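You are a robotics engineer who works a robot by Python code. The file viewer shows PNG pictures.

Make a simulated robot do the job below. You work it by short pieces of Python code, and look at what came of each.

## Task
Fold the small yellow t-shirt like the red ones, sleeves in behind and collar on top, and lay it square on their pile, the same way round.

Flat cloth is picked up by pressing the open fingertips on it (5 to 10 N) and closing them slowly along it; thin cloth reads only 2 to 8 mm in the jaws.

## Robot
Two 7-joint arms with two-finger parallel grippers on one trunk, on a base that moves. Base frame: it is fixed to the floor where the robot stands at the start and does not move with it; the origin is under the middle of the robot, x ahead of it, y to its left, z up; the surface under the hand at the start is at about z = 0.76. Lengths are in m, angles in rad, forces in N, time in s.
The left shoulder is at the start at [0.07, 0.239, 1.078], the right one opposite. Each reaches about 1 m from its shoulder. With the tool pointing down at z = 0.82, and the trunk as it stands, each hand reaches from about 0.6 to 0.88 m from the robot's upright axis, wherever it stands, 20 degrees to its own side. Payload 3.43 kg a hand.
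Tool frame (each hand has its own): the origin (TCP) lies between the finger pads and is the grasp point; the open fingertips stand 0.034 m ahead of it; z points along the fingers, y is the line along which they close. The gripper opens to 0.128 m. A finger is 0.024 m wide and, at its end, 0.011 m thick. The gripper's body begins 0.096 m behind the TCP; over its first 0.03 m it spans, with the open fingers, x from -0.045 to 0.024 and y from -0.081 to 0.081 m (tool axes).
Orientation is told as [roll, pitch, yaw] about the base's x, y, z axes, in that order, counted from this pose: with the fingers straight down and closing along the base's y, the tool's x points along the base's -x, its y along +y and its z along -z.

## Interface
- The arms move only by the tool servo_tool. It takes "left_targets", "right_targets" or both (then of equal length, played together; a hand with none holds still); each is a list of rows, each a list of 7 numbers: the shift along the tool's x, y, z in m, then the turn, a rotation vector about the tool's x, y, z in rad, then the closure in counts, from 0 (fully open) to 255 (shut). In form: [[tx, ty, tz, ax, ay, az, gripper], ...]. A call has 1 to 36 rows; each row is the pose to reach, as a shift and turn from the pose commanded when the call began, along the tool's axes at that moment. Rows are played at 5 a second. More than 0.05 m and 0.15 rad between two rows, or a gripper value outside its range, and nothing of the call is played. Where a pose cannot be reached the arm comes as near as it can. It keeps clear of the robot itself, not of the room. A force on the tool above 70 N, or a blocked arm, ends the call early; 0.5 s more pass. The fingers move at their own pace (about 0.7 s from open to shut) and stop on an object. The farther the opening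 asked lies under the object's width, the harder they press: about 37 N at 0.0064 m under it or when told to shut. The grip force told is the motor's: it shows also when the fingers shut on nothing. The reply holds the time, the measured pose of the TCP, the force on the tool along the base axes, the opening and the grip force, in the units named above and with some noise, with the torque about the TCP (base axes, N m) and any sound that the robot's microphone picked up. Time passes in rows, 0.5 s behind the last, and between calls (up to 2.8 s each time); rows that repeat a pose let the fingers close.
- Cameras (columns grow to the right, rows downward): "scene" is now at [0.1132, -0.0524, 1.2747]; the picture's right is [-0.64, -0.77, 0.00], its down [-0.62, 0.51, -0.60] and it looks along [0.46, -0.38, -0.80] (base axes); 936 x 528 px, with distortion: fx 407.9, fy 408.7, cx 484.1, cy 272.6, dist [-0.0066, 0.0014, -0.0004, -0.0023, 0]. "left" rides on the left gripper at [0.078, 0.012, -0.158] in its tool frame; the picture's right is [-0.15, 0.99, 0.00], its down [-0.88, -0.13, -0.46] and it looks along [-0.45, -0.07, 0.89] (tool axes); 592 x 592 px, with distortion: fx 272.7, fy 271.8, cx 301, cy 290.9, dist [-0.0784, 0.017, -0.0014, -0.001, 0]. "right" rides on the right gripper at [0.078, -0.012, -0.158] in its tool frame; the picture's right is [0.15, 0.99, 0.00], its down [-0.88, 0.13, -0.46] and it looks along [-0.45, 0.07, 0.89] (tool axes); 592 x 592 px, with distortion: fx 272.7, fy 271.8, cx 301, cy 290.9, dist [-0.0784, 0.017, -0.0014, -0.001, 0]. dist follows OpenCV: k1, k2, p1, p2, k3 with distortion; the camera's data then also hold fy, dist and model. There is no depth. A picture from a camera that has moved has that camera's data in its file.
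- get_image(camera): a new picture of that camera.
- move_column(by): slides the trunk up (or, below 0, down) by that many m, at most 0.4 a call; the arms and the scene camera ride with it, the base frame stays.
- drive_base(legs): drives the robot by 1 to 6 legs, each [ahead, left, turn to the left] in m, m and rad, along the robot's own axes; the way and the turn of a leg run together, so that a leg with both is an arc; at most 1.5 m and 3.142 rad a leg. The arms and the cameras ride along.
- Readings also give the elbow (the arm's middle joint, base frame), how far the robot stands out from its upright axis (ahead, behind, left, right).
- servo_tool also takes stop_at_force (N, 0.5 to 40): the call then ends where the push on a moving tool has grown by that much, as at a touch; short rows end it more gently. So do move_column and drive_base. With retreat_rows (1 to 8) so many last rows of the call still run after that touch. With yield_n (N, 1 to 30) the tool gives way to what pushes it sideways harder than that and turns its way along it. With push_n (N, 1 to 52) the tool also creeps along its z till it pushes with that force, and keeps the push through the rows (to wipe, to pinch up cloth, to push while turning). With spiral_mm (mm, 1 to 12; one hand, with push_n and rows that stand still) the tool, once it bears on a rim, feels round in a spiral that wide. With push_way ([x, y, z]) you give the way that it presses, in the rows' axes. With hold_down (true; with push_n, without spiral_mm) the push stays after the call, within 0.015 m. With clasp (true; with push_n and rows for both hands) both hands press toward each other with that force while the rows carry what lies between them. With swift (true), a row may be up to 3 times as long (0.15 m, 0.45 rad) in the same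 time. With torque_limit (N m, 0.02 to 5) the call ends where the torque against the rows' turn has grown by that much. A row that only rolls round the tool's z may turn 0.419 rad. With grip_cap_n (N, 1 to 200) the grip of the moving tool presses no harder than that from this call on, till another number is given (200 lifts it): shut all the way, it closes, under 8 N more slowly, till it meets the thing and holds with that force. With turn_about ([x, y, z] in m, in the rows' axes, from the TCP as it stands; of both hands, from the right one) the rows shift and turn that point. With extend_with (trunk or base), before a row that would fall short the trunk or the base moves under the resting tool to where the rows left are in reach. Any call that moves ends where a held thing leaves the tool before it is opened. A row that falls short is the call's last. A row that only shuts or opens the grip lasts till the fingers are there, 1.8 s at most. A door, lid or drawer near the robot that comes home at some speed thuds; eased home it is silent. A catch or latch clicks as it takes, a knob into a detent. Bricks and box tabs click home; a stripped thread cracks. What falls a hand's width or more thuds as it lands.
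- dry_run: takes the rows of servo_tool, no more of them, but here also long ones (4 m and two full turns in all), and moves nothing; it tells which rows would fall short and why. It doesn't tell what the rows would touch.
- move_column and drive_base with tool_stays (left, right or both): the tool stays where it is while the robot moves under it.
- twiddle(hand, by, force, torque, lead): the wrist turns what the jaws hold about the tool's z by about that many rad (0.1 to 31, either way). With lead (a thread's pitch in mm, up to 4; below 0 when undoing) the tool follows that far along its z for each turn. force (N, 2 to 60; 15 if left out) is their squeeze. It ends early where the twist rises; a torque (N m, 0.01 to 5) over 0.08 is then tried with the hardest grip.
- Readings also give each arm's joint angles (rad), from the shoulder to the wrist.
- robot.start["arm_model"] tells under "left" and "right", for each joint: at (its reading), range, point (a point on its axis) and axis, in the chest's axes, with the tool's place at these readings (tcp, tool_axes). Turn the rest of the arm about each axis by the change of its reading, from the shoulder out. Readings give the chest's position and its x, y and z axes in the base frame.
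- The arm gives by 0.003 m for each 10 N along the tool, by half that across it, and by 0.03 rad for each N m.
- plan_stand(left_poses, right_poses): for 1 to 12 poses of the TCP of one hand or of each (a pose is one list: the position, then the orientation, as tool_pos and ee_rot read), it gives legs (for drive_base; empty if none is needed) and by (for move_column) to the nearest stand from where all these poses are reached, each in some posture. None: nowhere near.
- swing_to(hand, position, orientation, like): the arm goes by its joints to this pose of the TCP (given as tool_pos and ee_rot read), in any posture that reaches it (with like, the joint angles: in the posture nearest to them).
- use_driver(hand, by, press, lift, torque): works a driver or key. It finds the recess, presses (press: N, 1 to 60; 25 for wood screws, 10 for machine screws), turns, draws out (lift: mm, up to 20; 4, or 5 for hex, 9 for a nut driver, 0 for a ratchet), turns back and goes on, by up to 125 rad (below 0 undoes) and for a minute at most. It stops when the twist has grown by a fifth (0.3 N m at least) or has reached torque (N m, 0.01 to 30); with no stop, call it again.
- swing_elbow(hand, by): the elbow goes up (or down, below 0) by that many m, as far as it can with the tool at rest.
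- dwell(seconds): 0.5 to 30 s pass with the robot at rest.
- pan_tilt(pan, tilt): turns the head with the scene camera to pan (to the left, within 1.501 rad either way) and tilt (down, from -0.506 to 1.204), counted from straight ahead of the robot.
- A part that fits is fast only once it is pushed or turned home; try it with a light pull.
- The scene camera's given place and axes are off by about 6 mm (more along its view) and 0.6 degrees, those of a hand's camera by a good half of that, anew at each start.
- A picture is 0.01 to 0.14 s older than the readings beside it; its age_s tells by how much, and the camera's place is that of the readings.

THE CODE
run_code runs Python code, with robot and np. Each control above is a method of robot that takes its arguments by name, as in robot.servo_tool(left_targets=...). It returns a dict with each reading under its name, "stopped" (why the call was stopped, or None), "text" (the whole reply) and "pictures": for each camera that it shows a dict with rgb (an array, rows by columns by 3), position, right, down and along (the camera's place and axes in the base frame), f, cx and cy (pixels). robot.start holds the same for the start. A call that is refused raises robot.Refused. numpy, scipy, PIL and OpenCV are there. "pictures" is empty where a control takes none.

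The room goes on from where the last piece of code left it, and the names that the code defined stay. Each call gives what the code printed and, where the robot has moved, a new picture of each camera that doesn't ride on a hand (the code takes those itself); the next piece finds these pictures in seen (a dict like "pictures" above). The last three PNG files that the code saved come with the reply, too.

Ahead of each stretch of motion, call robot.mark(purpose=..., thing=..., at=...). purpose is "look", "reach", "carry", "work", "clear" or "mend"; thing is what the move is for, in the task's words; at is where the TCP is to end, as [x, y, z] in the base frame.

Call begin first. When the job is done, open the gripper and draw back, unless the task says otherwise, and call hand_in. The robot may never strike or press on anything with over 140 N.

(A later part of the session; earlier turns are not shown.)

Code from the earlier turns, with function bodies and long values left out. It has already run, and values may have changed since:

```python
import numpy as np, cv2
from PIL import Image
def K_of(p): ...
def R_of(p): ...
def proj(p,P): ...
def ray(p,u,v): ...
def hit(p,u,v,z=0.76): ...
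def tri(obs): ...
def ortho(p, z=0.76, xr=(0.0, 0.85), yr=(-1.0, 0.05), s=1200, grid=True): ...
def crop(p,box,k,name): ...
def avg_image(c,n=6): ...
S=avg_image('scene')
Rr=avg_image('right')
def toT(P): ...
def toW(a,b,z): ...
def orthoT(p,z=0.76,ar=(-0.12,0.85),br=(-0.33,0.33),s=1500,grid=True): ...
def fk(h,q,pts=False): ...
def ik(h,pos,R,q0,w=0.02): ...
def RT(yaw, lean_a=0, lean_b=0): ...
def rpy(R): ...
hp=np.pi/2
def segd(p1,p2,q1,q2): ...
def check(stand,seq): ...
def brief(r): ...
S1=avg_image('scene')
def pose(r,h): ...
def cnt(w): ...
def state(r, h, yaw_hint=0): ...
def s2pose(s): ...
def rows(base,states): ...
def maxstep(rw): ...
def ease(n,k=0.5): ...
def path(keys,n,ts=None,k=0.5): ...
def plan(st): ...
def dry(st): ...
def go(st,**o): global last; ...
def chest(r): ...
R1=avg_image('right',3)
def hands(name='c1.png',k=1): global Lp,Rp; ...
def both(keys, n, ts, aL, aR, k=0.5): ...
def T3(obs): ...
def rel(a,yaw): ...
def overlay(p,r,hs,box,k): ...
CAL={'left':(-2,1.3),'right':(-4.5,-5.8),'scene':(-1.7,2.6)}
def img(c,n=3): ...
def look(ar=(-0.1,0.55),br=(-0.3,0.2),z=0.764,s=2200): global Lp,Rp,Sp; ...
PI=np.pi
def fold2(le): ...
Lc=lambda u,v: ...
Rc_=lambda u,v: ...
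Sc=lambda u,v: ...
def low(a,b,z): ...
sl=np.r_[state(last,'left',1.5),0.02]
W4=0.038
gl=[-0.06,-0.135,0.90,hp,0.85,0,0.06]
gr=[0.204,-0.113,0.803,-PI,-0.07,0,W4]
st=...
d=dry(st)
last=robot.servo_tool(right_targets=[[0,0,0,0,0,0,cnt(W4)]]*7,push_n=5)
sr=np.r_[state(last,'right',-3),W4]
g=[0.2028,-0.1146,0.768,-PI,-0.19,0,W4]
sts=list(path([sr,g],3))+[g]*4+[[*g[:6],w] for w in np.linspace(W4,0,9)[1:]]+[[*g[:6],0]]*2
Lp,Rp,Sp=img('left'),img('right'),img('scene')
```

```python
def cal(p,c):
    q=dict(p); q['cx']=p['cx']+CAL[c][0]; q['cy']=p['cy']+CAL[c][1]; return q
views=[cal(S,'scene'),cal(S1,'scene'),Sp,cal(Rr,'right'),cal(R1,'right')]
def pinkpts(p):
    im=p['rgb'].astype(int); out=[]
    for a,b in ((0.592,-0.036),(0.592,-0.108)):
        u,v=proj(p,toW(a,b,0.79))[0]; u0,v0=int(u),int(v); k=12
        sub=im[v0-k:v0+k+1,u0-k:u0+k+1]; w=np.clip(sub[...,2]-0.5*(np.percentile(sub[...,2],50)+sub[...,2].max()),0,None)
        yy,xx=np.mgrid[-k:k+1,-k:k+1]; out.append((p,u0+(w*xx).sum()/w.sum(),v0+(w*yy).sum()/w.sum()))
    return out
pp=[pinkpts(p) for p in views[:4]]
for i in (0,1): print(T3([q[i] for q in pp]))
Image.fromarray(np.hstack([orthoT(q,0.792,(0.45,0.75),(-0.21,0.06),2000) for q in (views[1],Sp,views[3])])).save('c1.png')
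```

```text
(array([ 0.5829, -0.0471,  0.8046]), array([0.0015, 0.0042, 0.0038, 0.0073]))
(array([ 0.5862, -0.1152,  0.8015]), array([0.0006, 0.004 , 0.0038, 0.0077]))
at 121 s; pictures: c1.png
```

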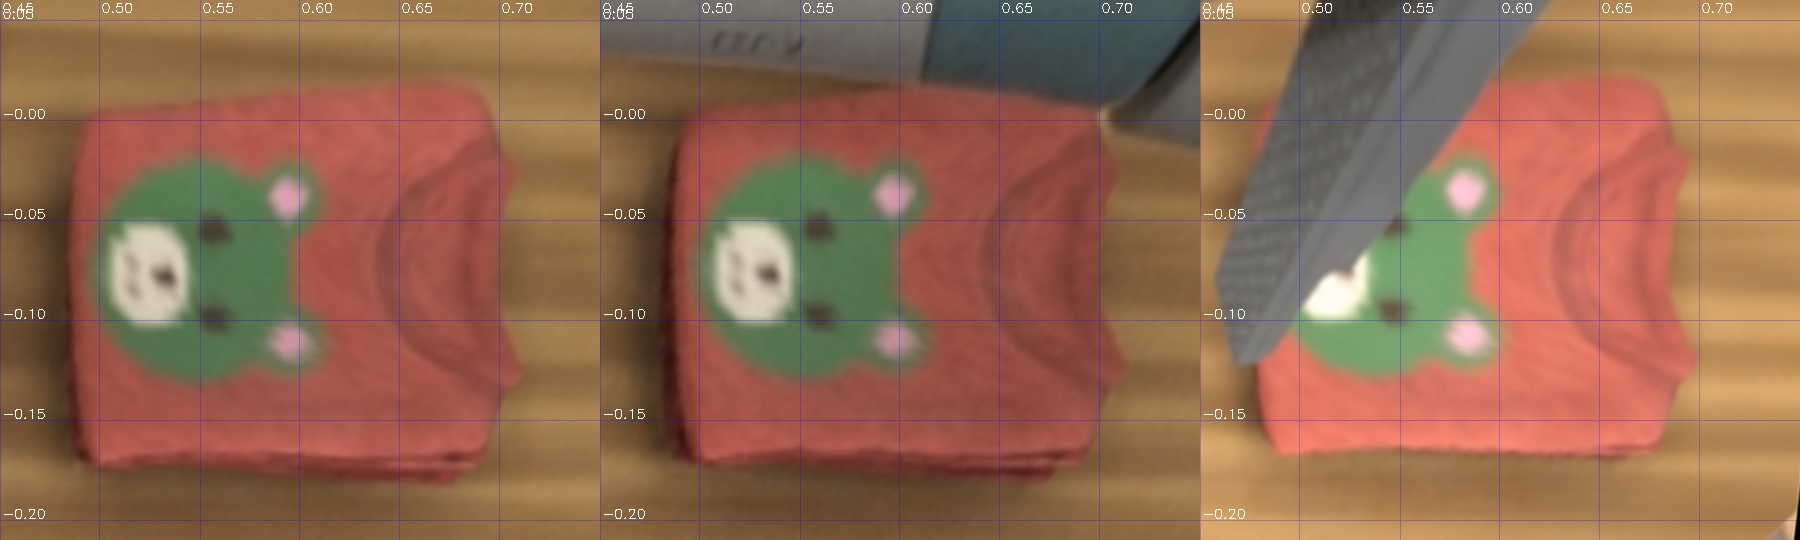

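```python
sr=np.r_[state(last,'right',-3),0]
BP=-0.084
Rk=[sr,[0.200,-0.114,0.83,-PI,-0.45,0,0],[0.225,-0.110,0.93,-PI,-0.35,0,0],[0.33,-0.102,1.02,-PI,-0.08,0,0],[0.56,-0.089,1.04,-PI,0.08,0,0],[0.745,BP,1.025,-PI,0.25,0,0]]
st={'right':path(Rk,30,[0,0.13,0.29,0.48,0.75,1],0.45)}
d=dry(st)
for le in (1.0,0.85):
    lay=[[0.69,BP,0.975,-PI,0.4,0,0],[0.62,BP,0.945,-PI,0.55,0,0],[0.55,BP,0.885,-PI,0.75,0,0],[0.502,BP,0.812,-PI,le,0,0],[0.46,BP,0.85,-PI,le-0.05,0,0.03]]
    print(le,robot.dry_run(right_targets=rows(pose(last,'right'),list(st['right'])+lay))['text'])
```

```text
{'right_targets': (np.float64(0.0367), np.float64(0.069), np.float64(0.069))}
every row is in reach
1.0 every row is in reach
0.85 every row is in reach
at 121 s; pictures: scene
```

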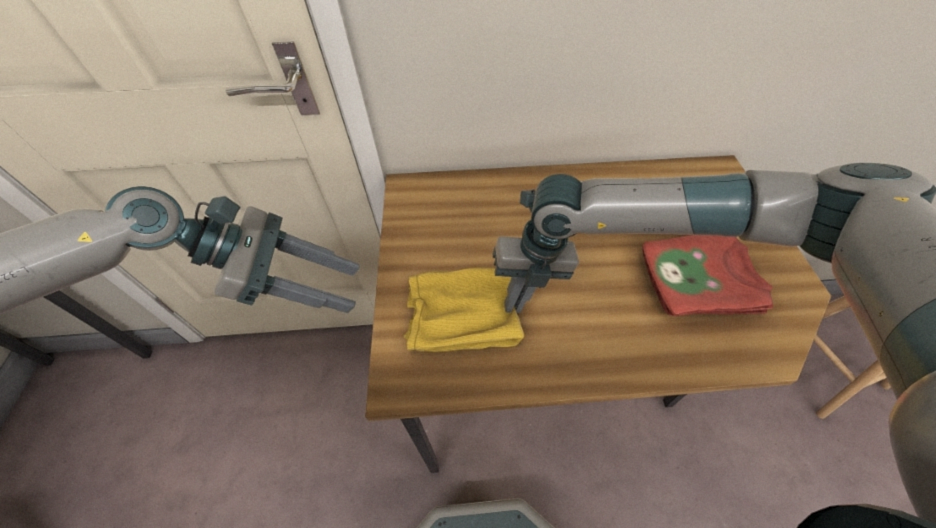

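```python
robot.mark(purpose='carry',thing='yellow t-shirt, onto the red pile',at=s2pose([0.502,BP,0.812,-PI,1.0,0])[0].tolist())
go({'right':path([sr,Rk[1],Rk[2],[0.31,-0.103,1.01,-PI,-0.1,0,0]],15,[0,0.27,0.62,1],0.45)})
Lp,Rp,Sp=img('left'),img('right'),img('scene')
crop(Rp,(150,60,450,360),4,'c1.png'); crop(Sp,(500,170,700,340),7,'c2.png'); crop(Lp,(150,0,400,200),6,'c3.png')
```

```text
stopped None
clock 124.7
robot x, y, heading [-0.055, -0.1147, -0.205]
chest position [-0.0543, -0.1138, 1.2531]
left tip ab [-0.0605 -0.135 ] z 0.8991 rot [-0.003, 0.852, 1.365] F [-0.2, -0.7, 0.2] w 0.0598 gf 0.0 q [1.047, 1.082, -1.375, 1.939, -1.178, 0.831, -1.047]
right tip ab [ 0.3106 -0.1019] z 1.0076 rot [-0.101, -0.003, 2.93] F [-0.1, -0.3, -0.8] w 0.0062 gf 17.5 q [1.573, 0.813, -1.503, 1.997, -1.503, 1.539, 1.189]
TEXT ["right joints allow a turn about the tool's z of: [1.745, -4.189]"]
at 126 s; pictures: scene, c1.png, c2.png, c3.png
```

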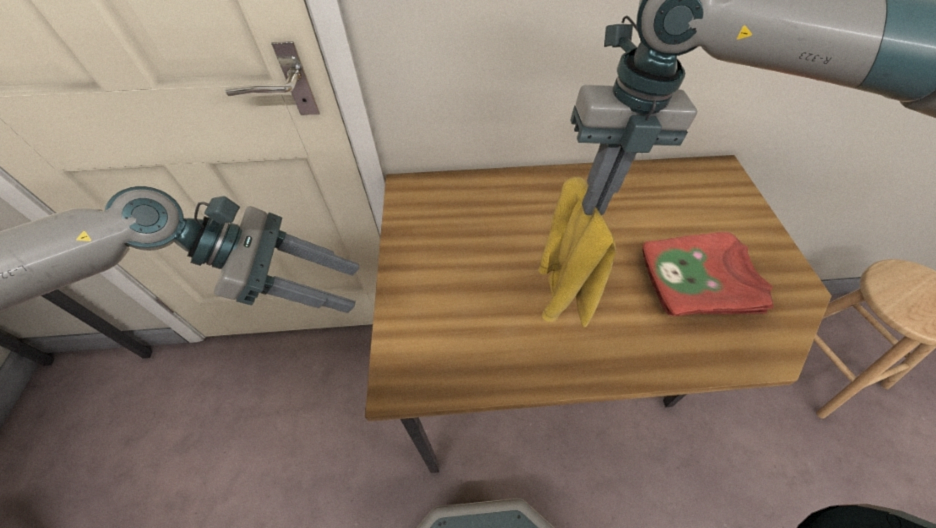

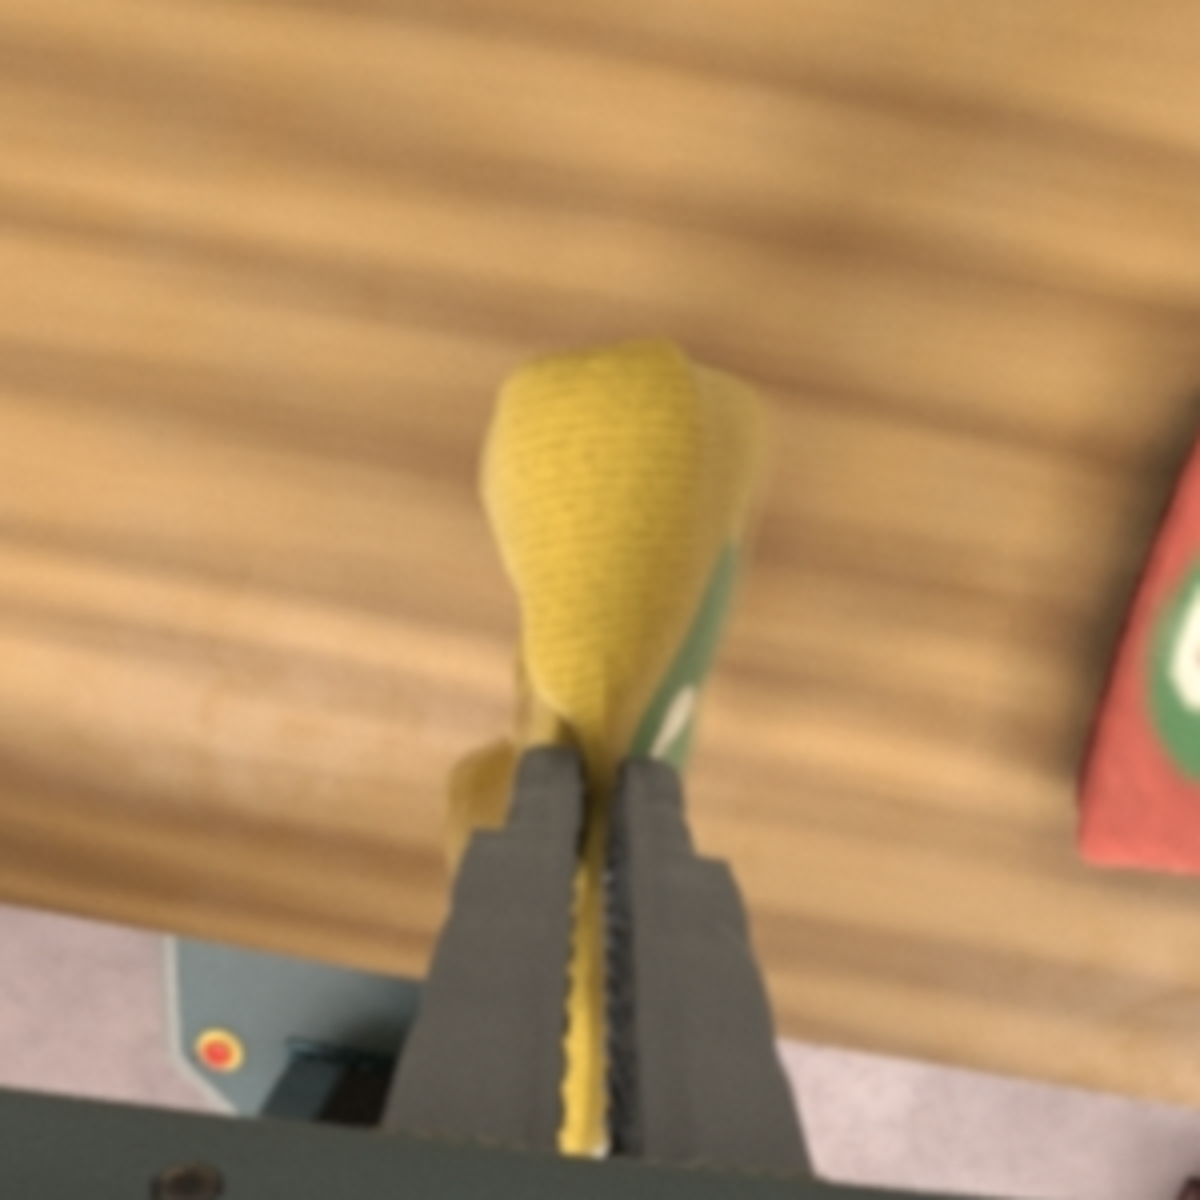

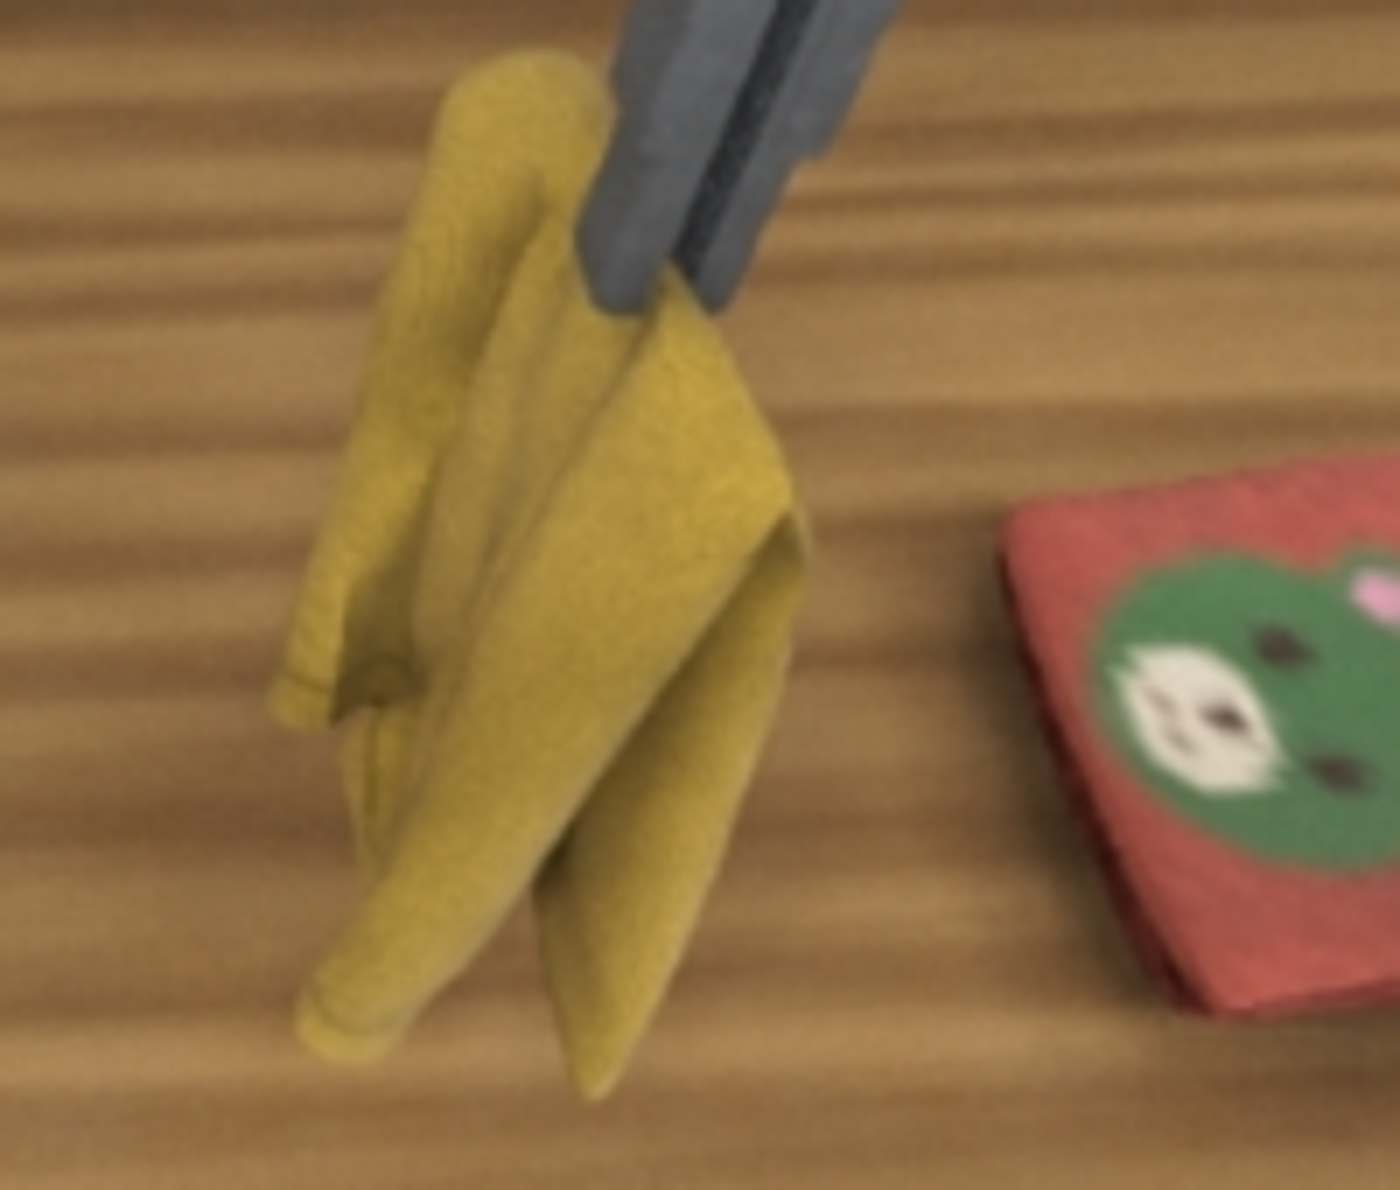

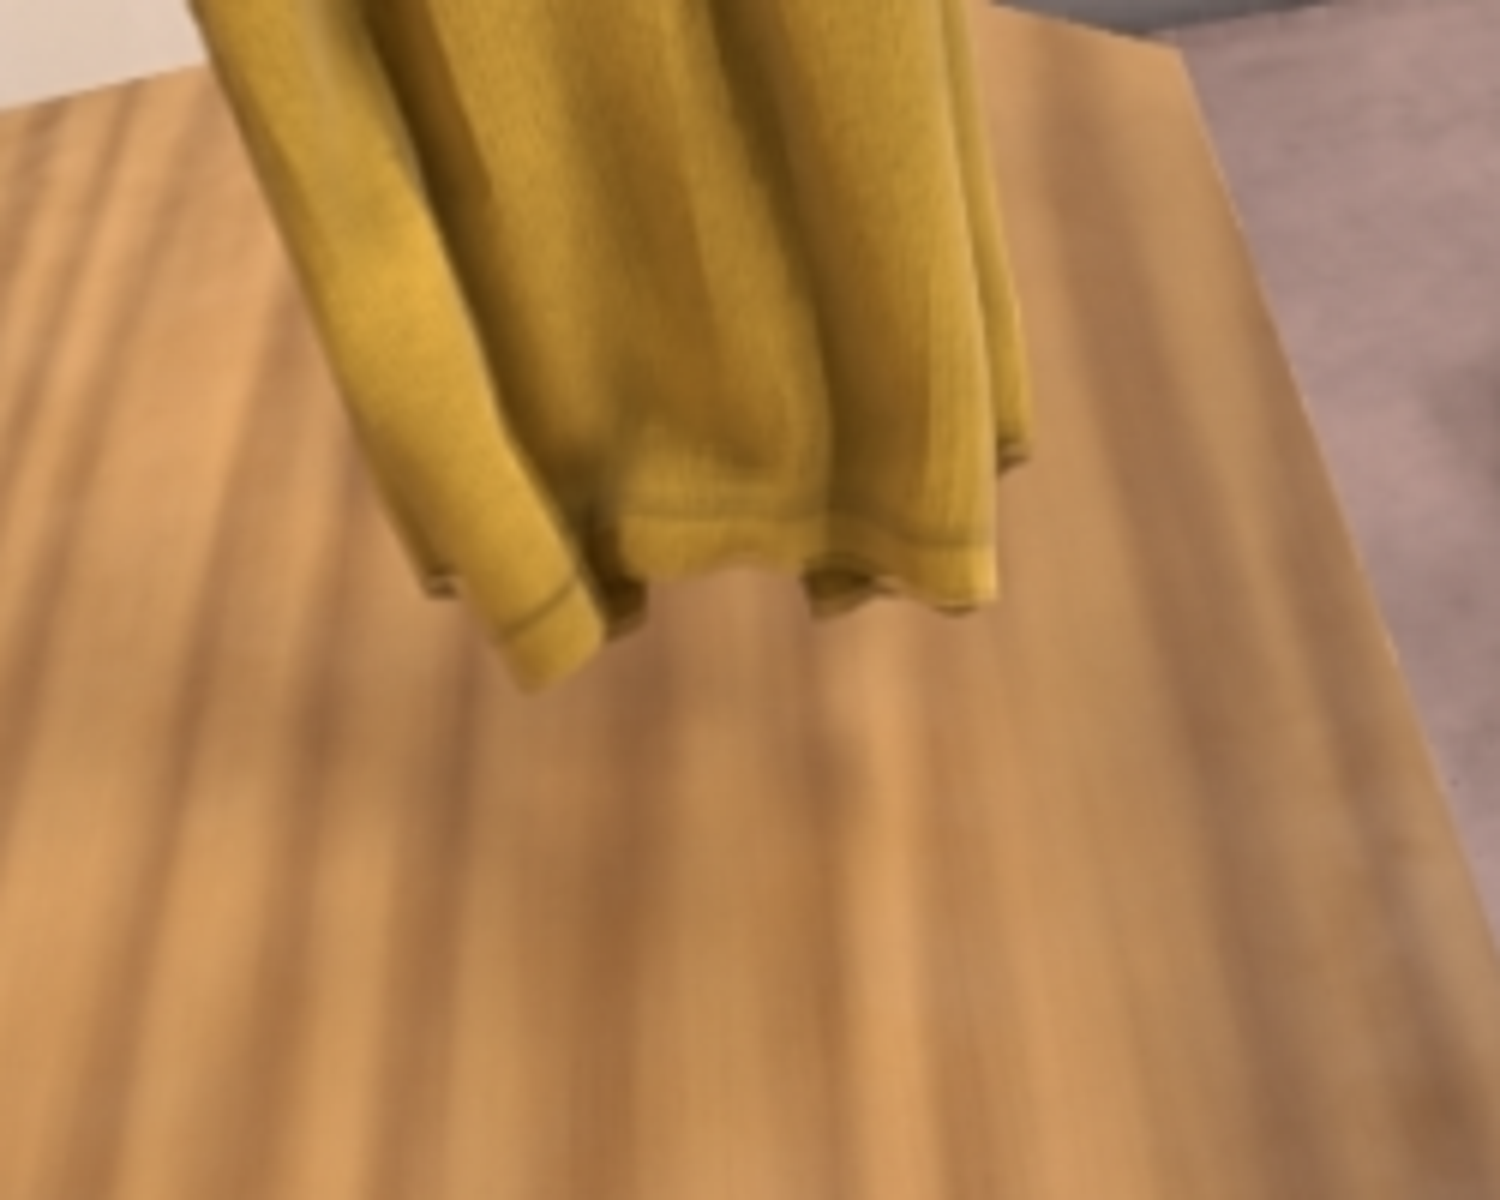

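```python
Lc=lambda u,v:(Lp,150+u/6-.5,0+v/6-.5); Sc=lambda u,v:(Sp,500+u/7-.5,170+v/7-.5)
for n,o in {'hem far':[Lc(535,690),Sc(280,715)],'hem near':[Lc(995,598),Sc(320,1055)],'shoulder near':[Lc(1030,458),Sc(595,1100)]}.items(): print(n,T3(o))
print(last['right_grip_width'])
```

```text
hem far (array([ 0.263 , -0.0623,  0.8107]), array([0.0049, 0.0049]))
hem near (array([ 0.2525, -0.1797,  0.8231]), array([0.0015, 0.0015]))
shoulder near (array([ 0.3196, -0.1958,  0.8178]), array([0.0005, 0.0005]))
0.0062
at 126 s; pictures: none, as the robot has not moved
```

```python
sr=np.r_[state(last,'right',-3),0]
st={'right':path([sr,[0.44,-0.095,1.04,-PI,0.05,0,0],[0.66,-0.086,1.042,-PI,0.28,0,0],[0.775,BP,1.015,-PI,0.45,0,0]],17,[0,0.28,0.74,1],0.6)}
d=dry(st)
if 'every row' in d['text']:
    go(st)
    Lp,Rp,Sp=img('left'),img('right'),img('scene')
    crop(Rp,(100,60,450,360),4,'c1.png'); crop(Sp,(620,150,920,350),5,'c2.png'); crop(Lp,(150,0,400,150),6,'c3.png')
```

```text
{'right_targets': (np.float64(0.0371), np.float64(0.04), np.float64(0.04))}
every row is in reach
stopped None
clock 130.3
robot x, y, heading [-0.055, -0.1147, -0.207]
chest position [-0.055, -0.1148, 1.2539]
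left tip ab [-0.0597 -0.1351] z 0.8994 rot [-0.003, 0.852, 1.365] F [0.0, -1.0, 0.0] w 0.0598 gf 0.0 q [1.045, 1.08, -1.375, 1.937, -1.178, 0.831, -1.047]
right tip ab [ 0.7743 -0.0827] z 1.0165 rot [0.452, 0.0, 2.936] F [0.4, 1.4, -0.3] w 0.005 gf 37.2 q [1.635, 1.25, -1.637, 1.611, -1.977, 1.719, 0.328]
TEXT ["right joints allow a turn about the tool's z of: [2.618, -3.316]"]
at 132 s; pictures: scene, c1.png, c2.png, c3.png
```

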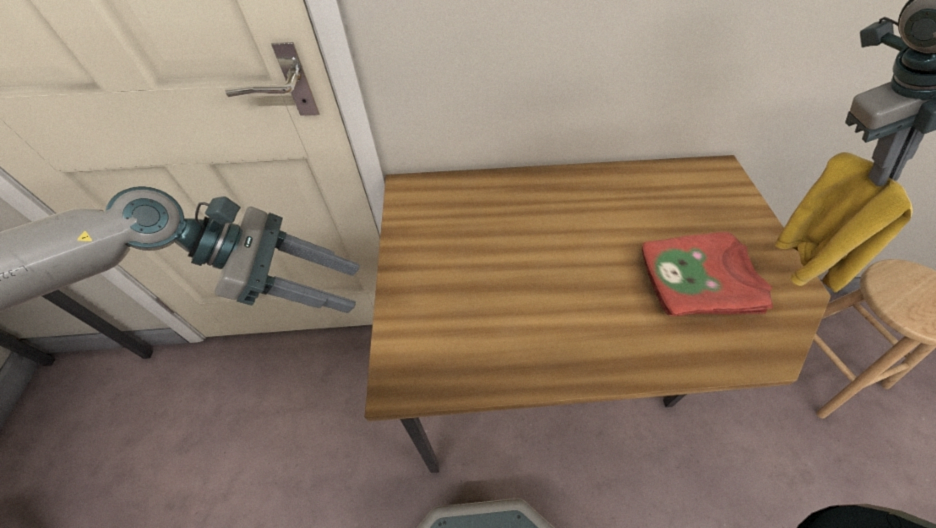

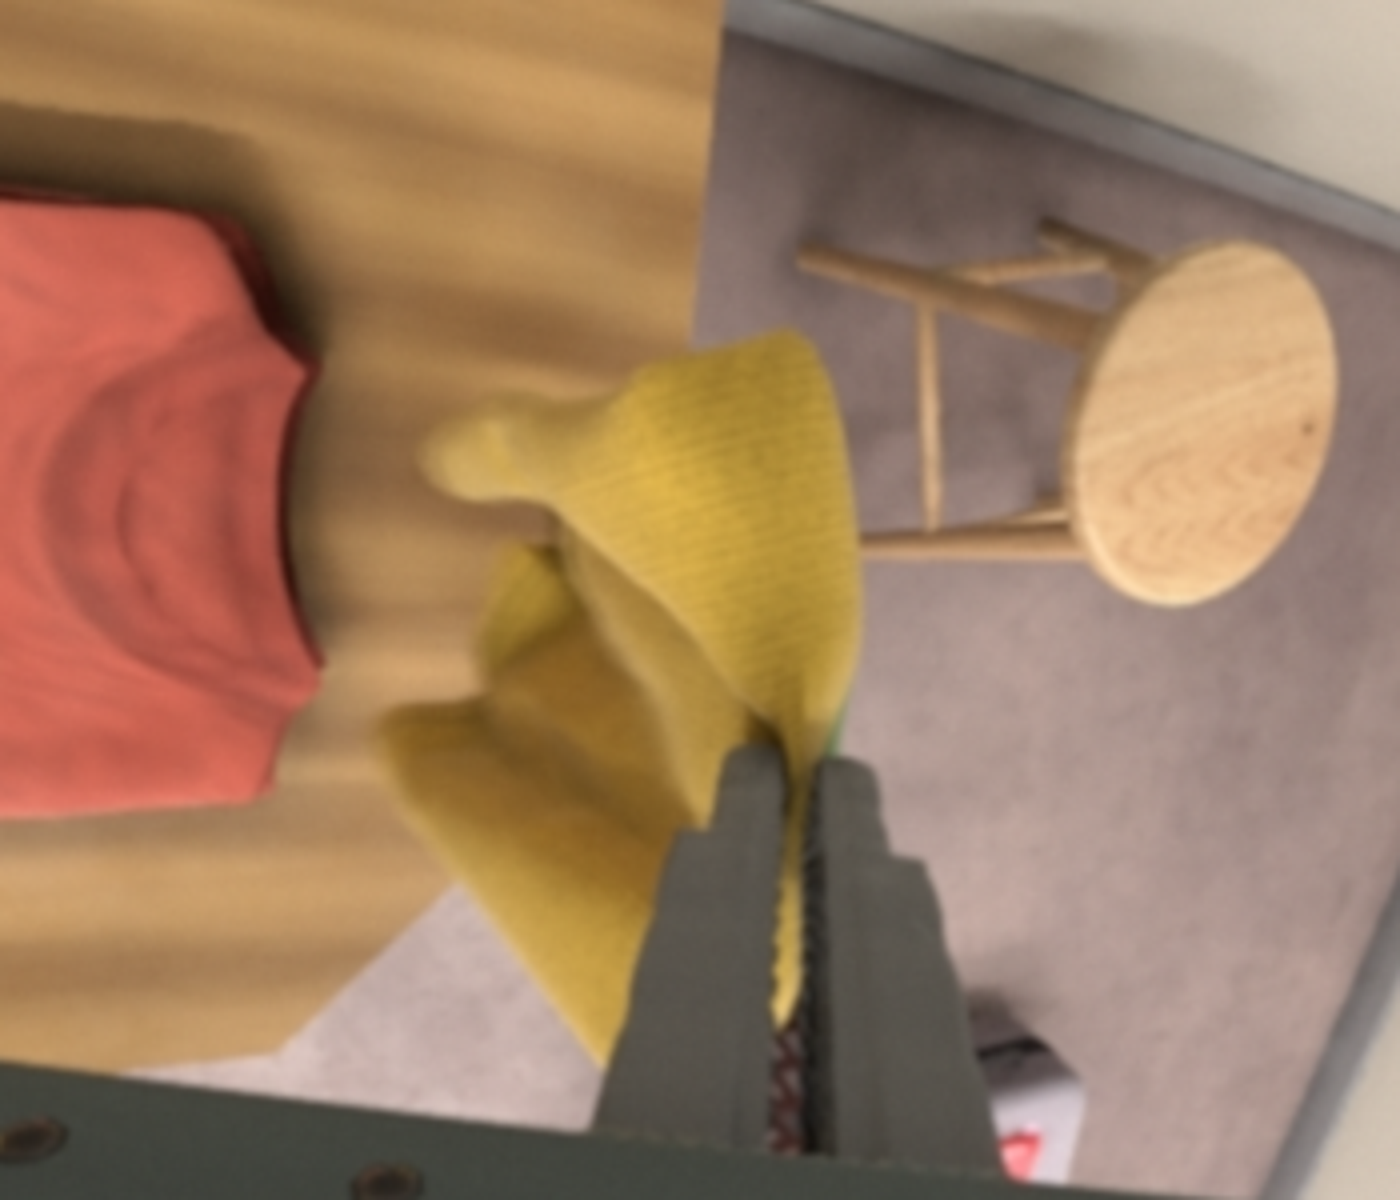

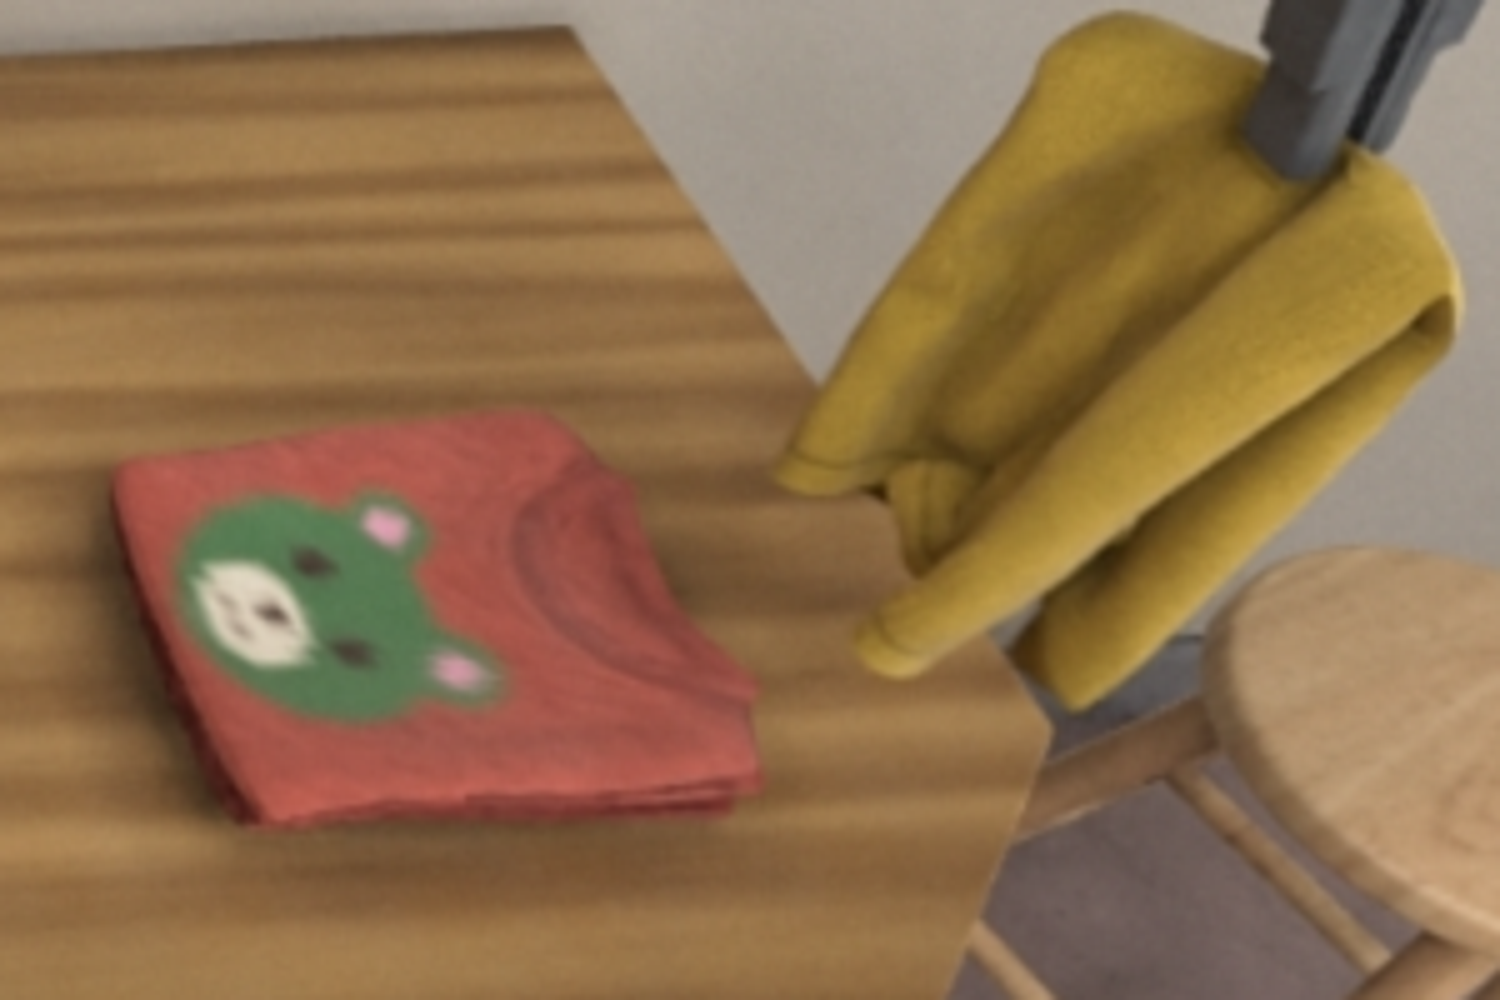

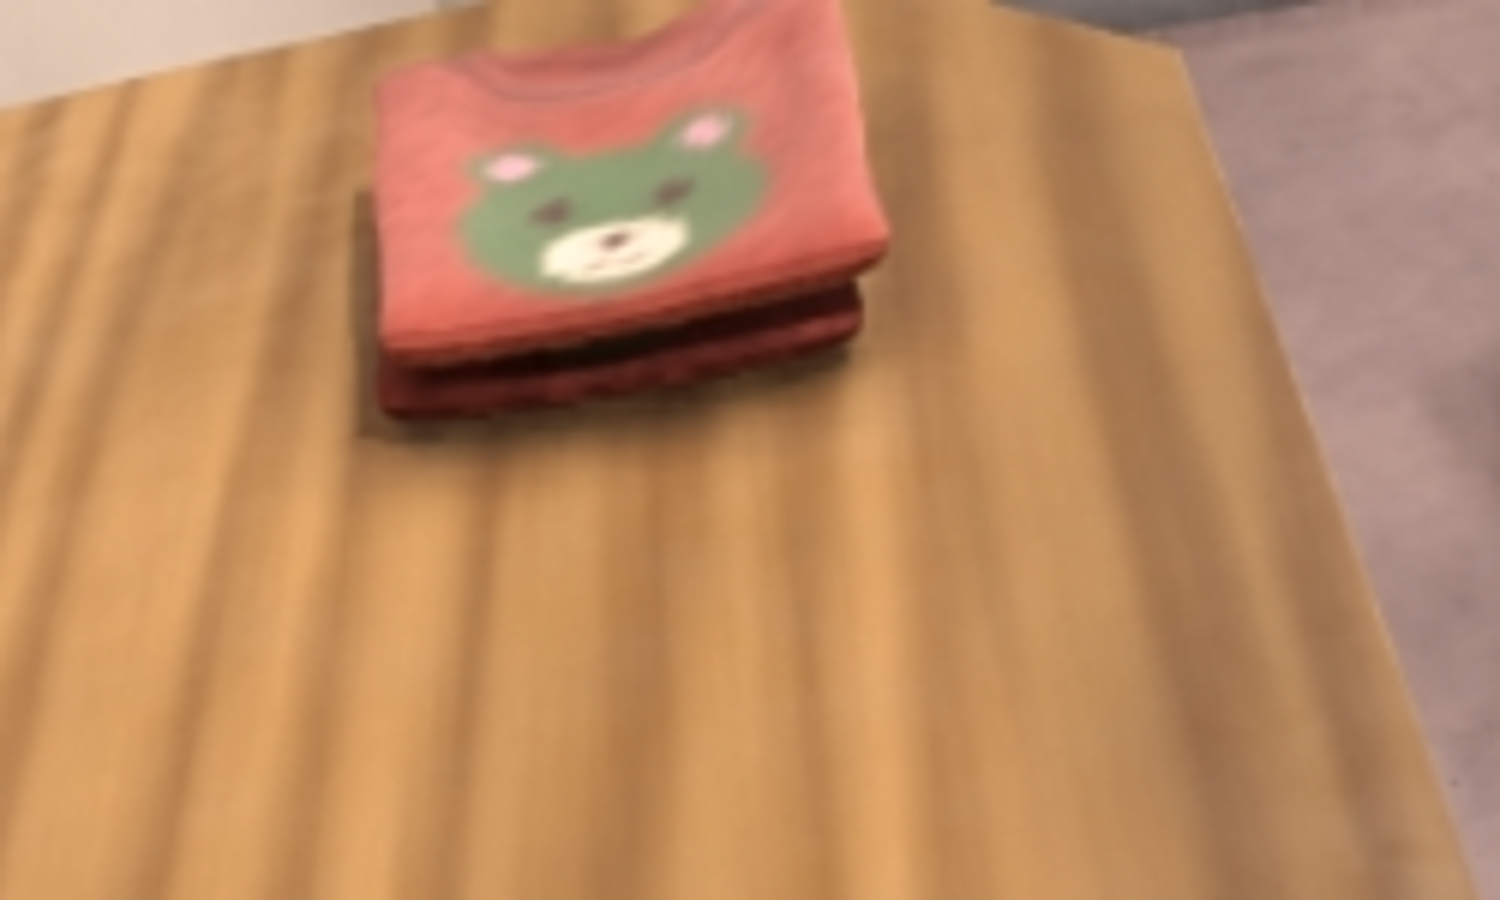

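```python
Lc=lambda u,v:(Lp,150+u/6-.5,0+v/6-.5); Sc=lambda u,v:(Sp,620+u/5-.5,150+v/5-.5); Rc_=lambda u,v:(Rp,100+u/4-.5,60+v/4-.5)
for n,o in {'hem far':[Rc_(425,455),Sc(780,472)],'hem near':[Rc_(378,735),Sc(862,650)],'red tip far':[Rc_(308,375),Sc(632,485)],'red tip near':[Rc_(320,675),Sc(755,688)],
 'red sh near':[Rc_(265,797),Sc(760,778)],'red sh far':[Rc_(205,220),Sc(545,412)],'ear far':[Lc(510,167),Sc(385,528)],'ear near':[Lc(705,132),Sc(455,670)],'nose':[Lc(615,240),Sc(270,612)],
 'fold near':[Lc(886,240),Sc(270,818)],'fold far':[Lc(385,340),Sc(118,470)]}.items(): print(n,T3(o))
Rfull=Rp
Image.fromarray(orthoT(Rp,0.795,(0.45,0.8),(-0.21,0.06),3000)).save('c1.png')
```

```text
hem far (array([ 0.7385, -0.0482,  0.827 ]), array([0.0013, 0.0013]))
hem near (array([ 0.7238, -0.1359,  0.83  ]), array([0.001, 0.001]))
red tip far (array([ 0.7058, -0.0291,  0.7967]), array([0.0018, 0.0018]))
red tip near (array([ 0.7091, -0.127 ,  0.7931]), array([0.0008, 0.0008]))
red sh near (array([ 0.6883, -0.1693,  0.7974]), array([0.0002, 0.0002]))
red sh far (array([0.68  , 0.0081, 0.8032]), array([0.0005, 0.0005]))
ear far (array([ 0.5934, -0.041 ,  0.7958]), array([0.0002, 0.0002]))
ear near (array([ 0.5942, -0.1117,  0.7949]), array([0.0006, 0.0006]))
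nose (array([ 0.5322, -0.078 ,  0.7941]), array([0.0003, 0.0003]))
fold near (array([ 0.4998, -0.1692,  0.7936]), array([0., 0.]))
fold far (array([0.4947, 0.0003, 0.7942]), array([0.0013, 0.0013]))
at 132 s; pictures: c1.png
```

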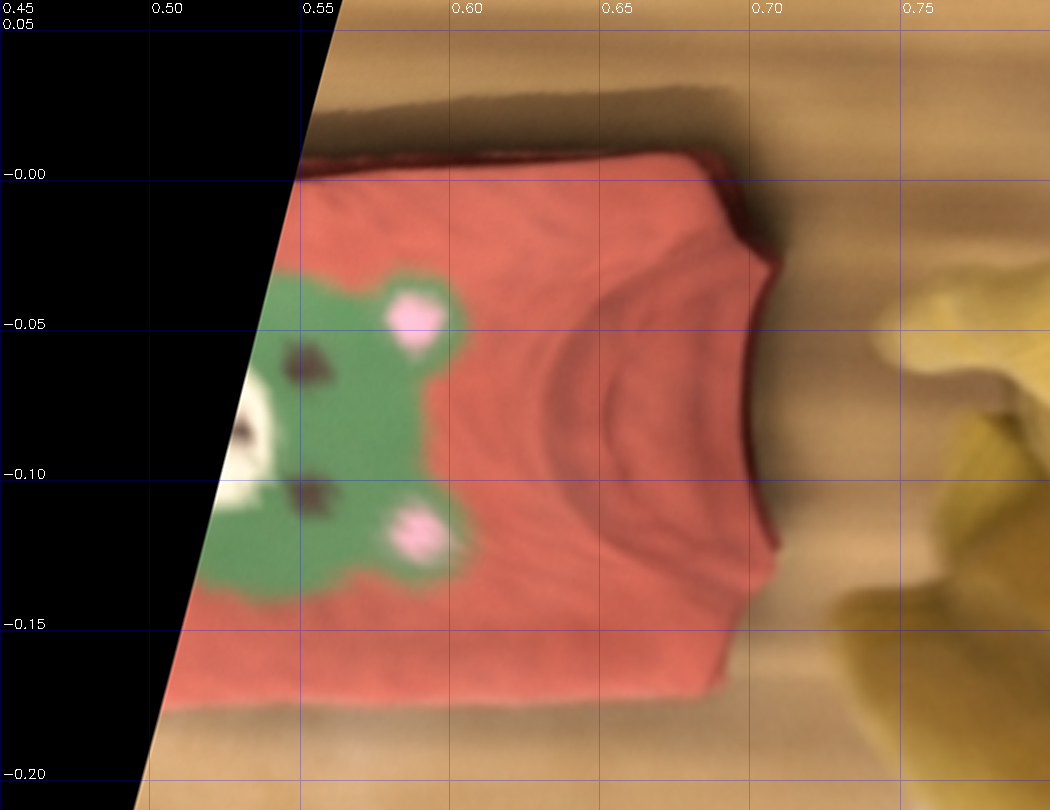

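```python
sr=np.r_[state(last,'right',-3),0]; BP=-0.083
Rk=[sr,[0.755,BP,0.972,-PI,0.5,0,0],[0.69,BP,0.957,-PI,0.58,0,0],[0.63,BP,0.925,-PI,0.72,0,0],[0.595,BP,0.878,-PI,0.88,0,0],[0.575,BP,0.842,-PI,1.0,0,0]]
st={'right':path(Rk,18,[0,0.17,0.41,0.64,0.84,1],0.4)}
d=dry(st)
if 'every row' in d['text']:
    go(st)
    Lp,Rp,Sp=img('left'),img('right'),img('scene')
    crop(Rp,(150,60,500,360),4,'c1.png'); crop(Sp,(600,170,880,350),5,'c2.png'); crop(Lp,(150,0,400,150),6,'c3.png')
```

```text
{'right_targets': (np.float64(0.0223), np.float64(0.051), np.float64(0.051))}
every row is in reach
stopped None
clock 136.5
robot x, y, heading [-0.055, -0.1147, -0.205]
chest position [-0.0542, -0.1137, 1.2538]
left tip ab [-0.0606 -0.1352] z 0.8992 rot [-0.003, 0.852, 1.365] F [-0.2, -0.5, 0.7] w 0.0598 gf 0.1 q [1.045, 1.082, -1.375, 1.939, -1.18, 0.831, -1.047]
right tip ab [ 0.5754 -0.0829] z 0.8417 rot [1.002, 0.002, 2.934] F [1.2, 1.2, 0.7] w 0.0048 gf 36.9 q [1.426, 0.649, -2.11, 1.695, -2.176, 1.904, 1.208]
TEXT ["right joints allow a turn about the tool's z of: [1.745, -4.363]"]
at 137 s; pictures: scene, c1.png, c2.png, c3.png
```

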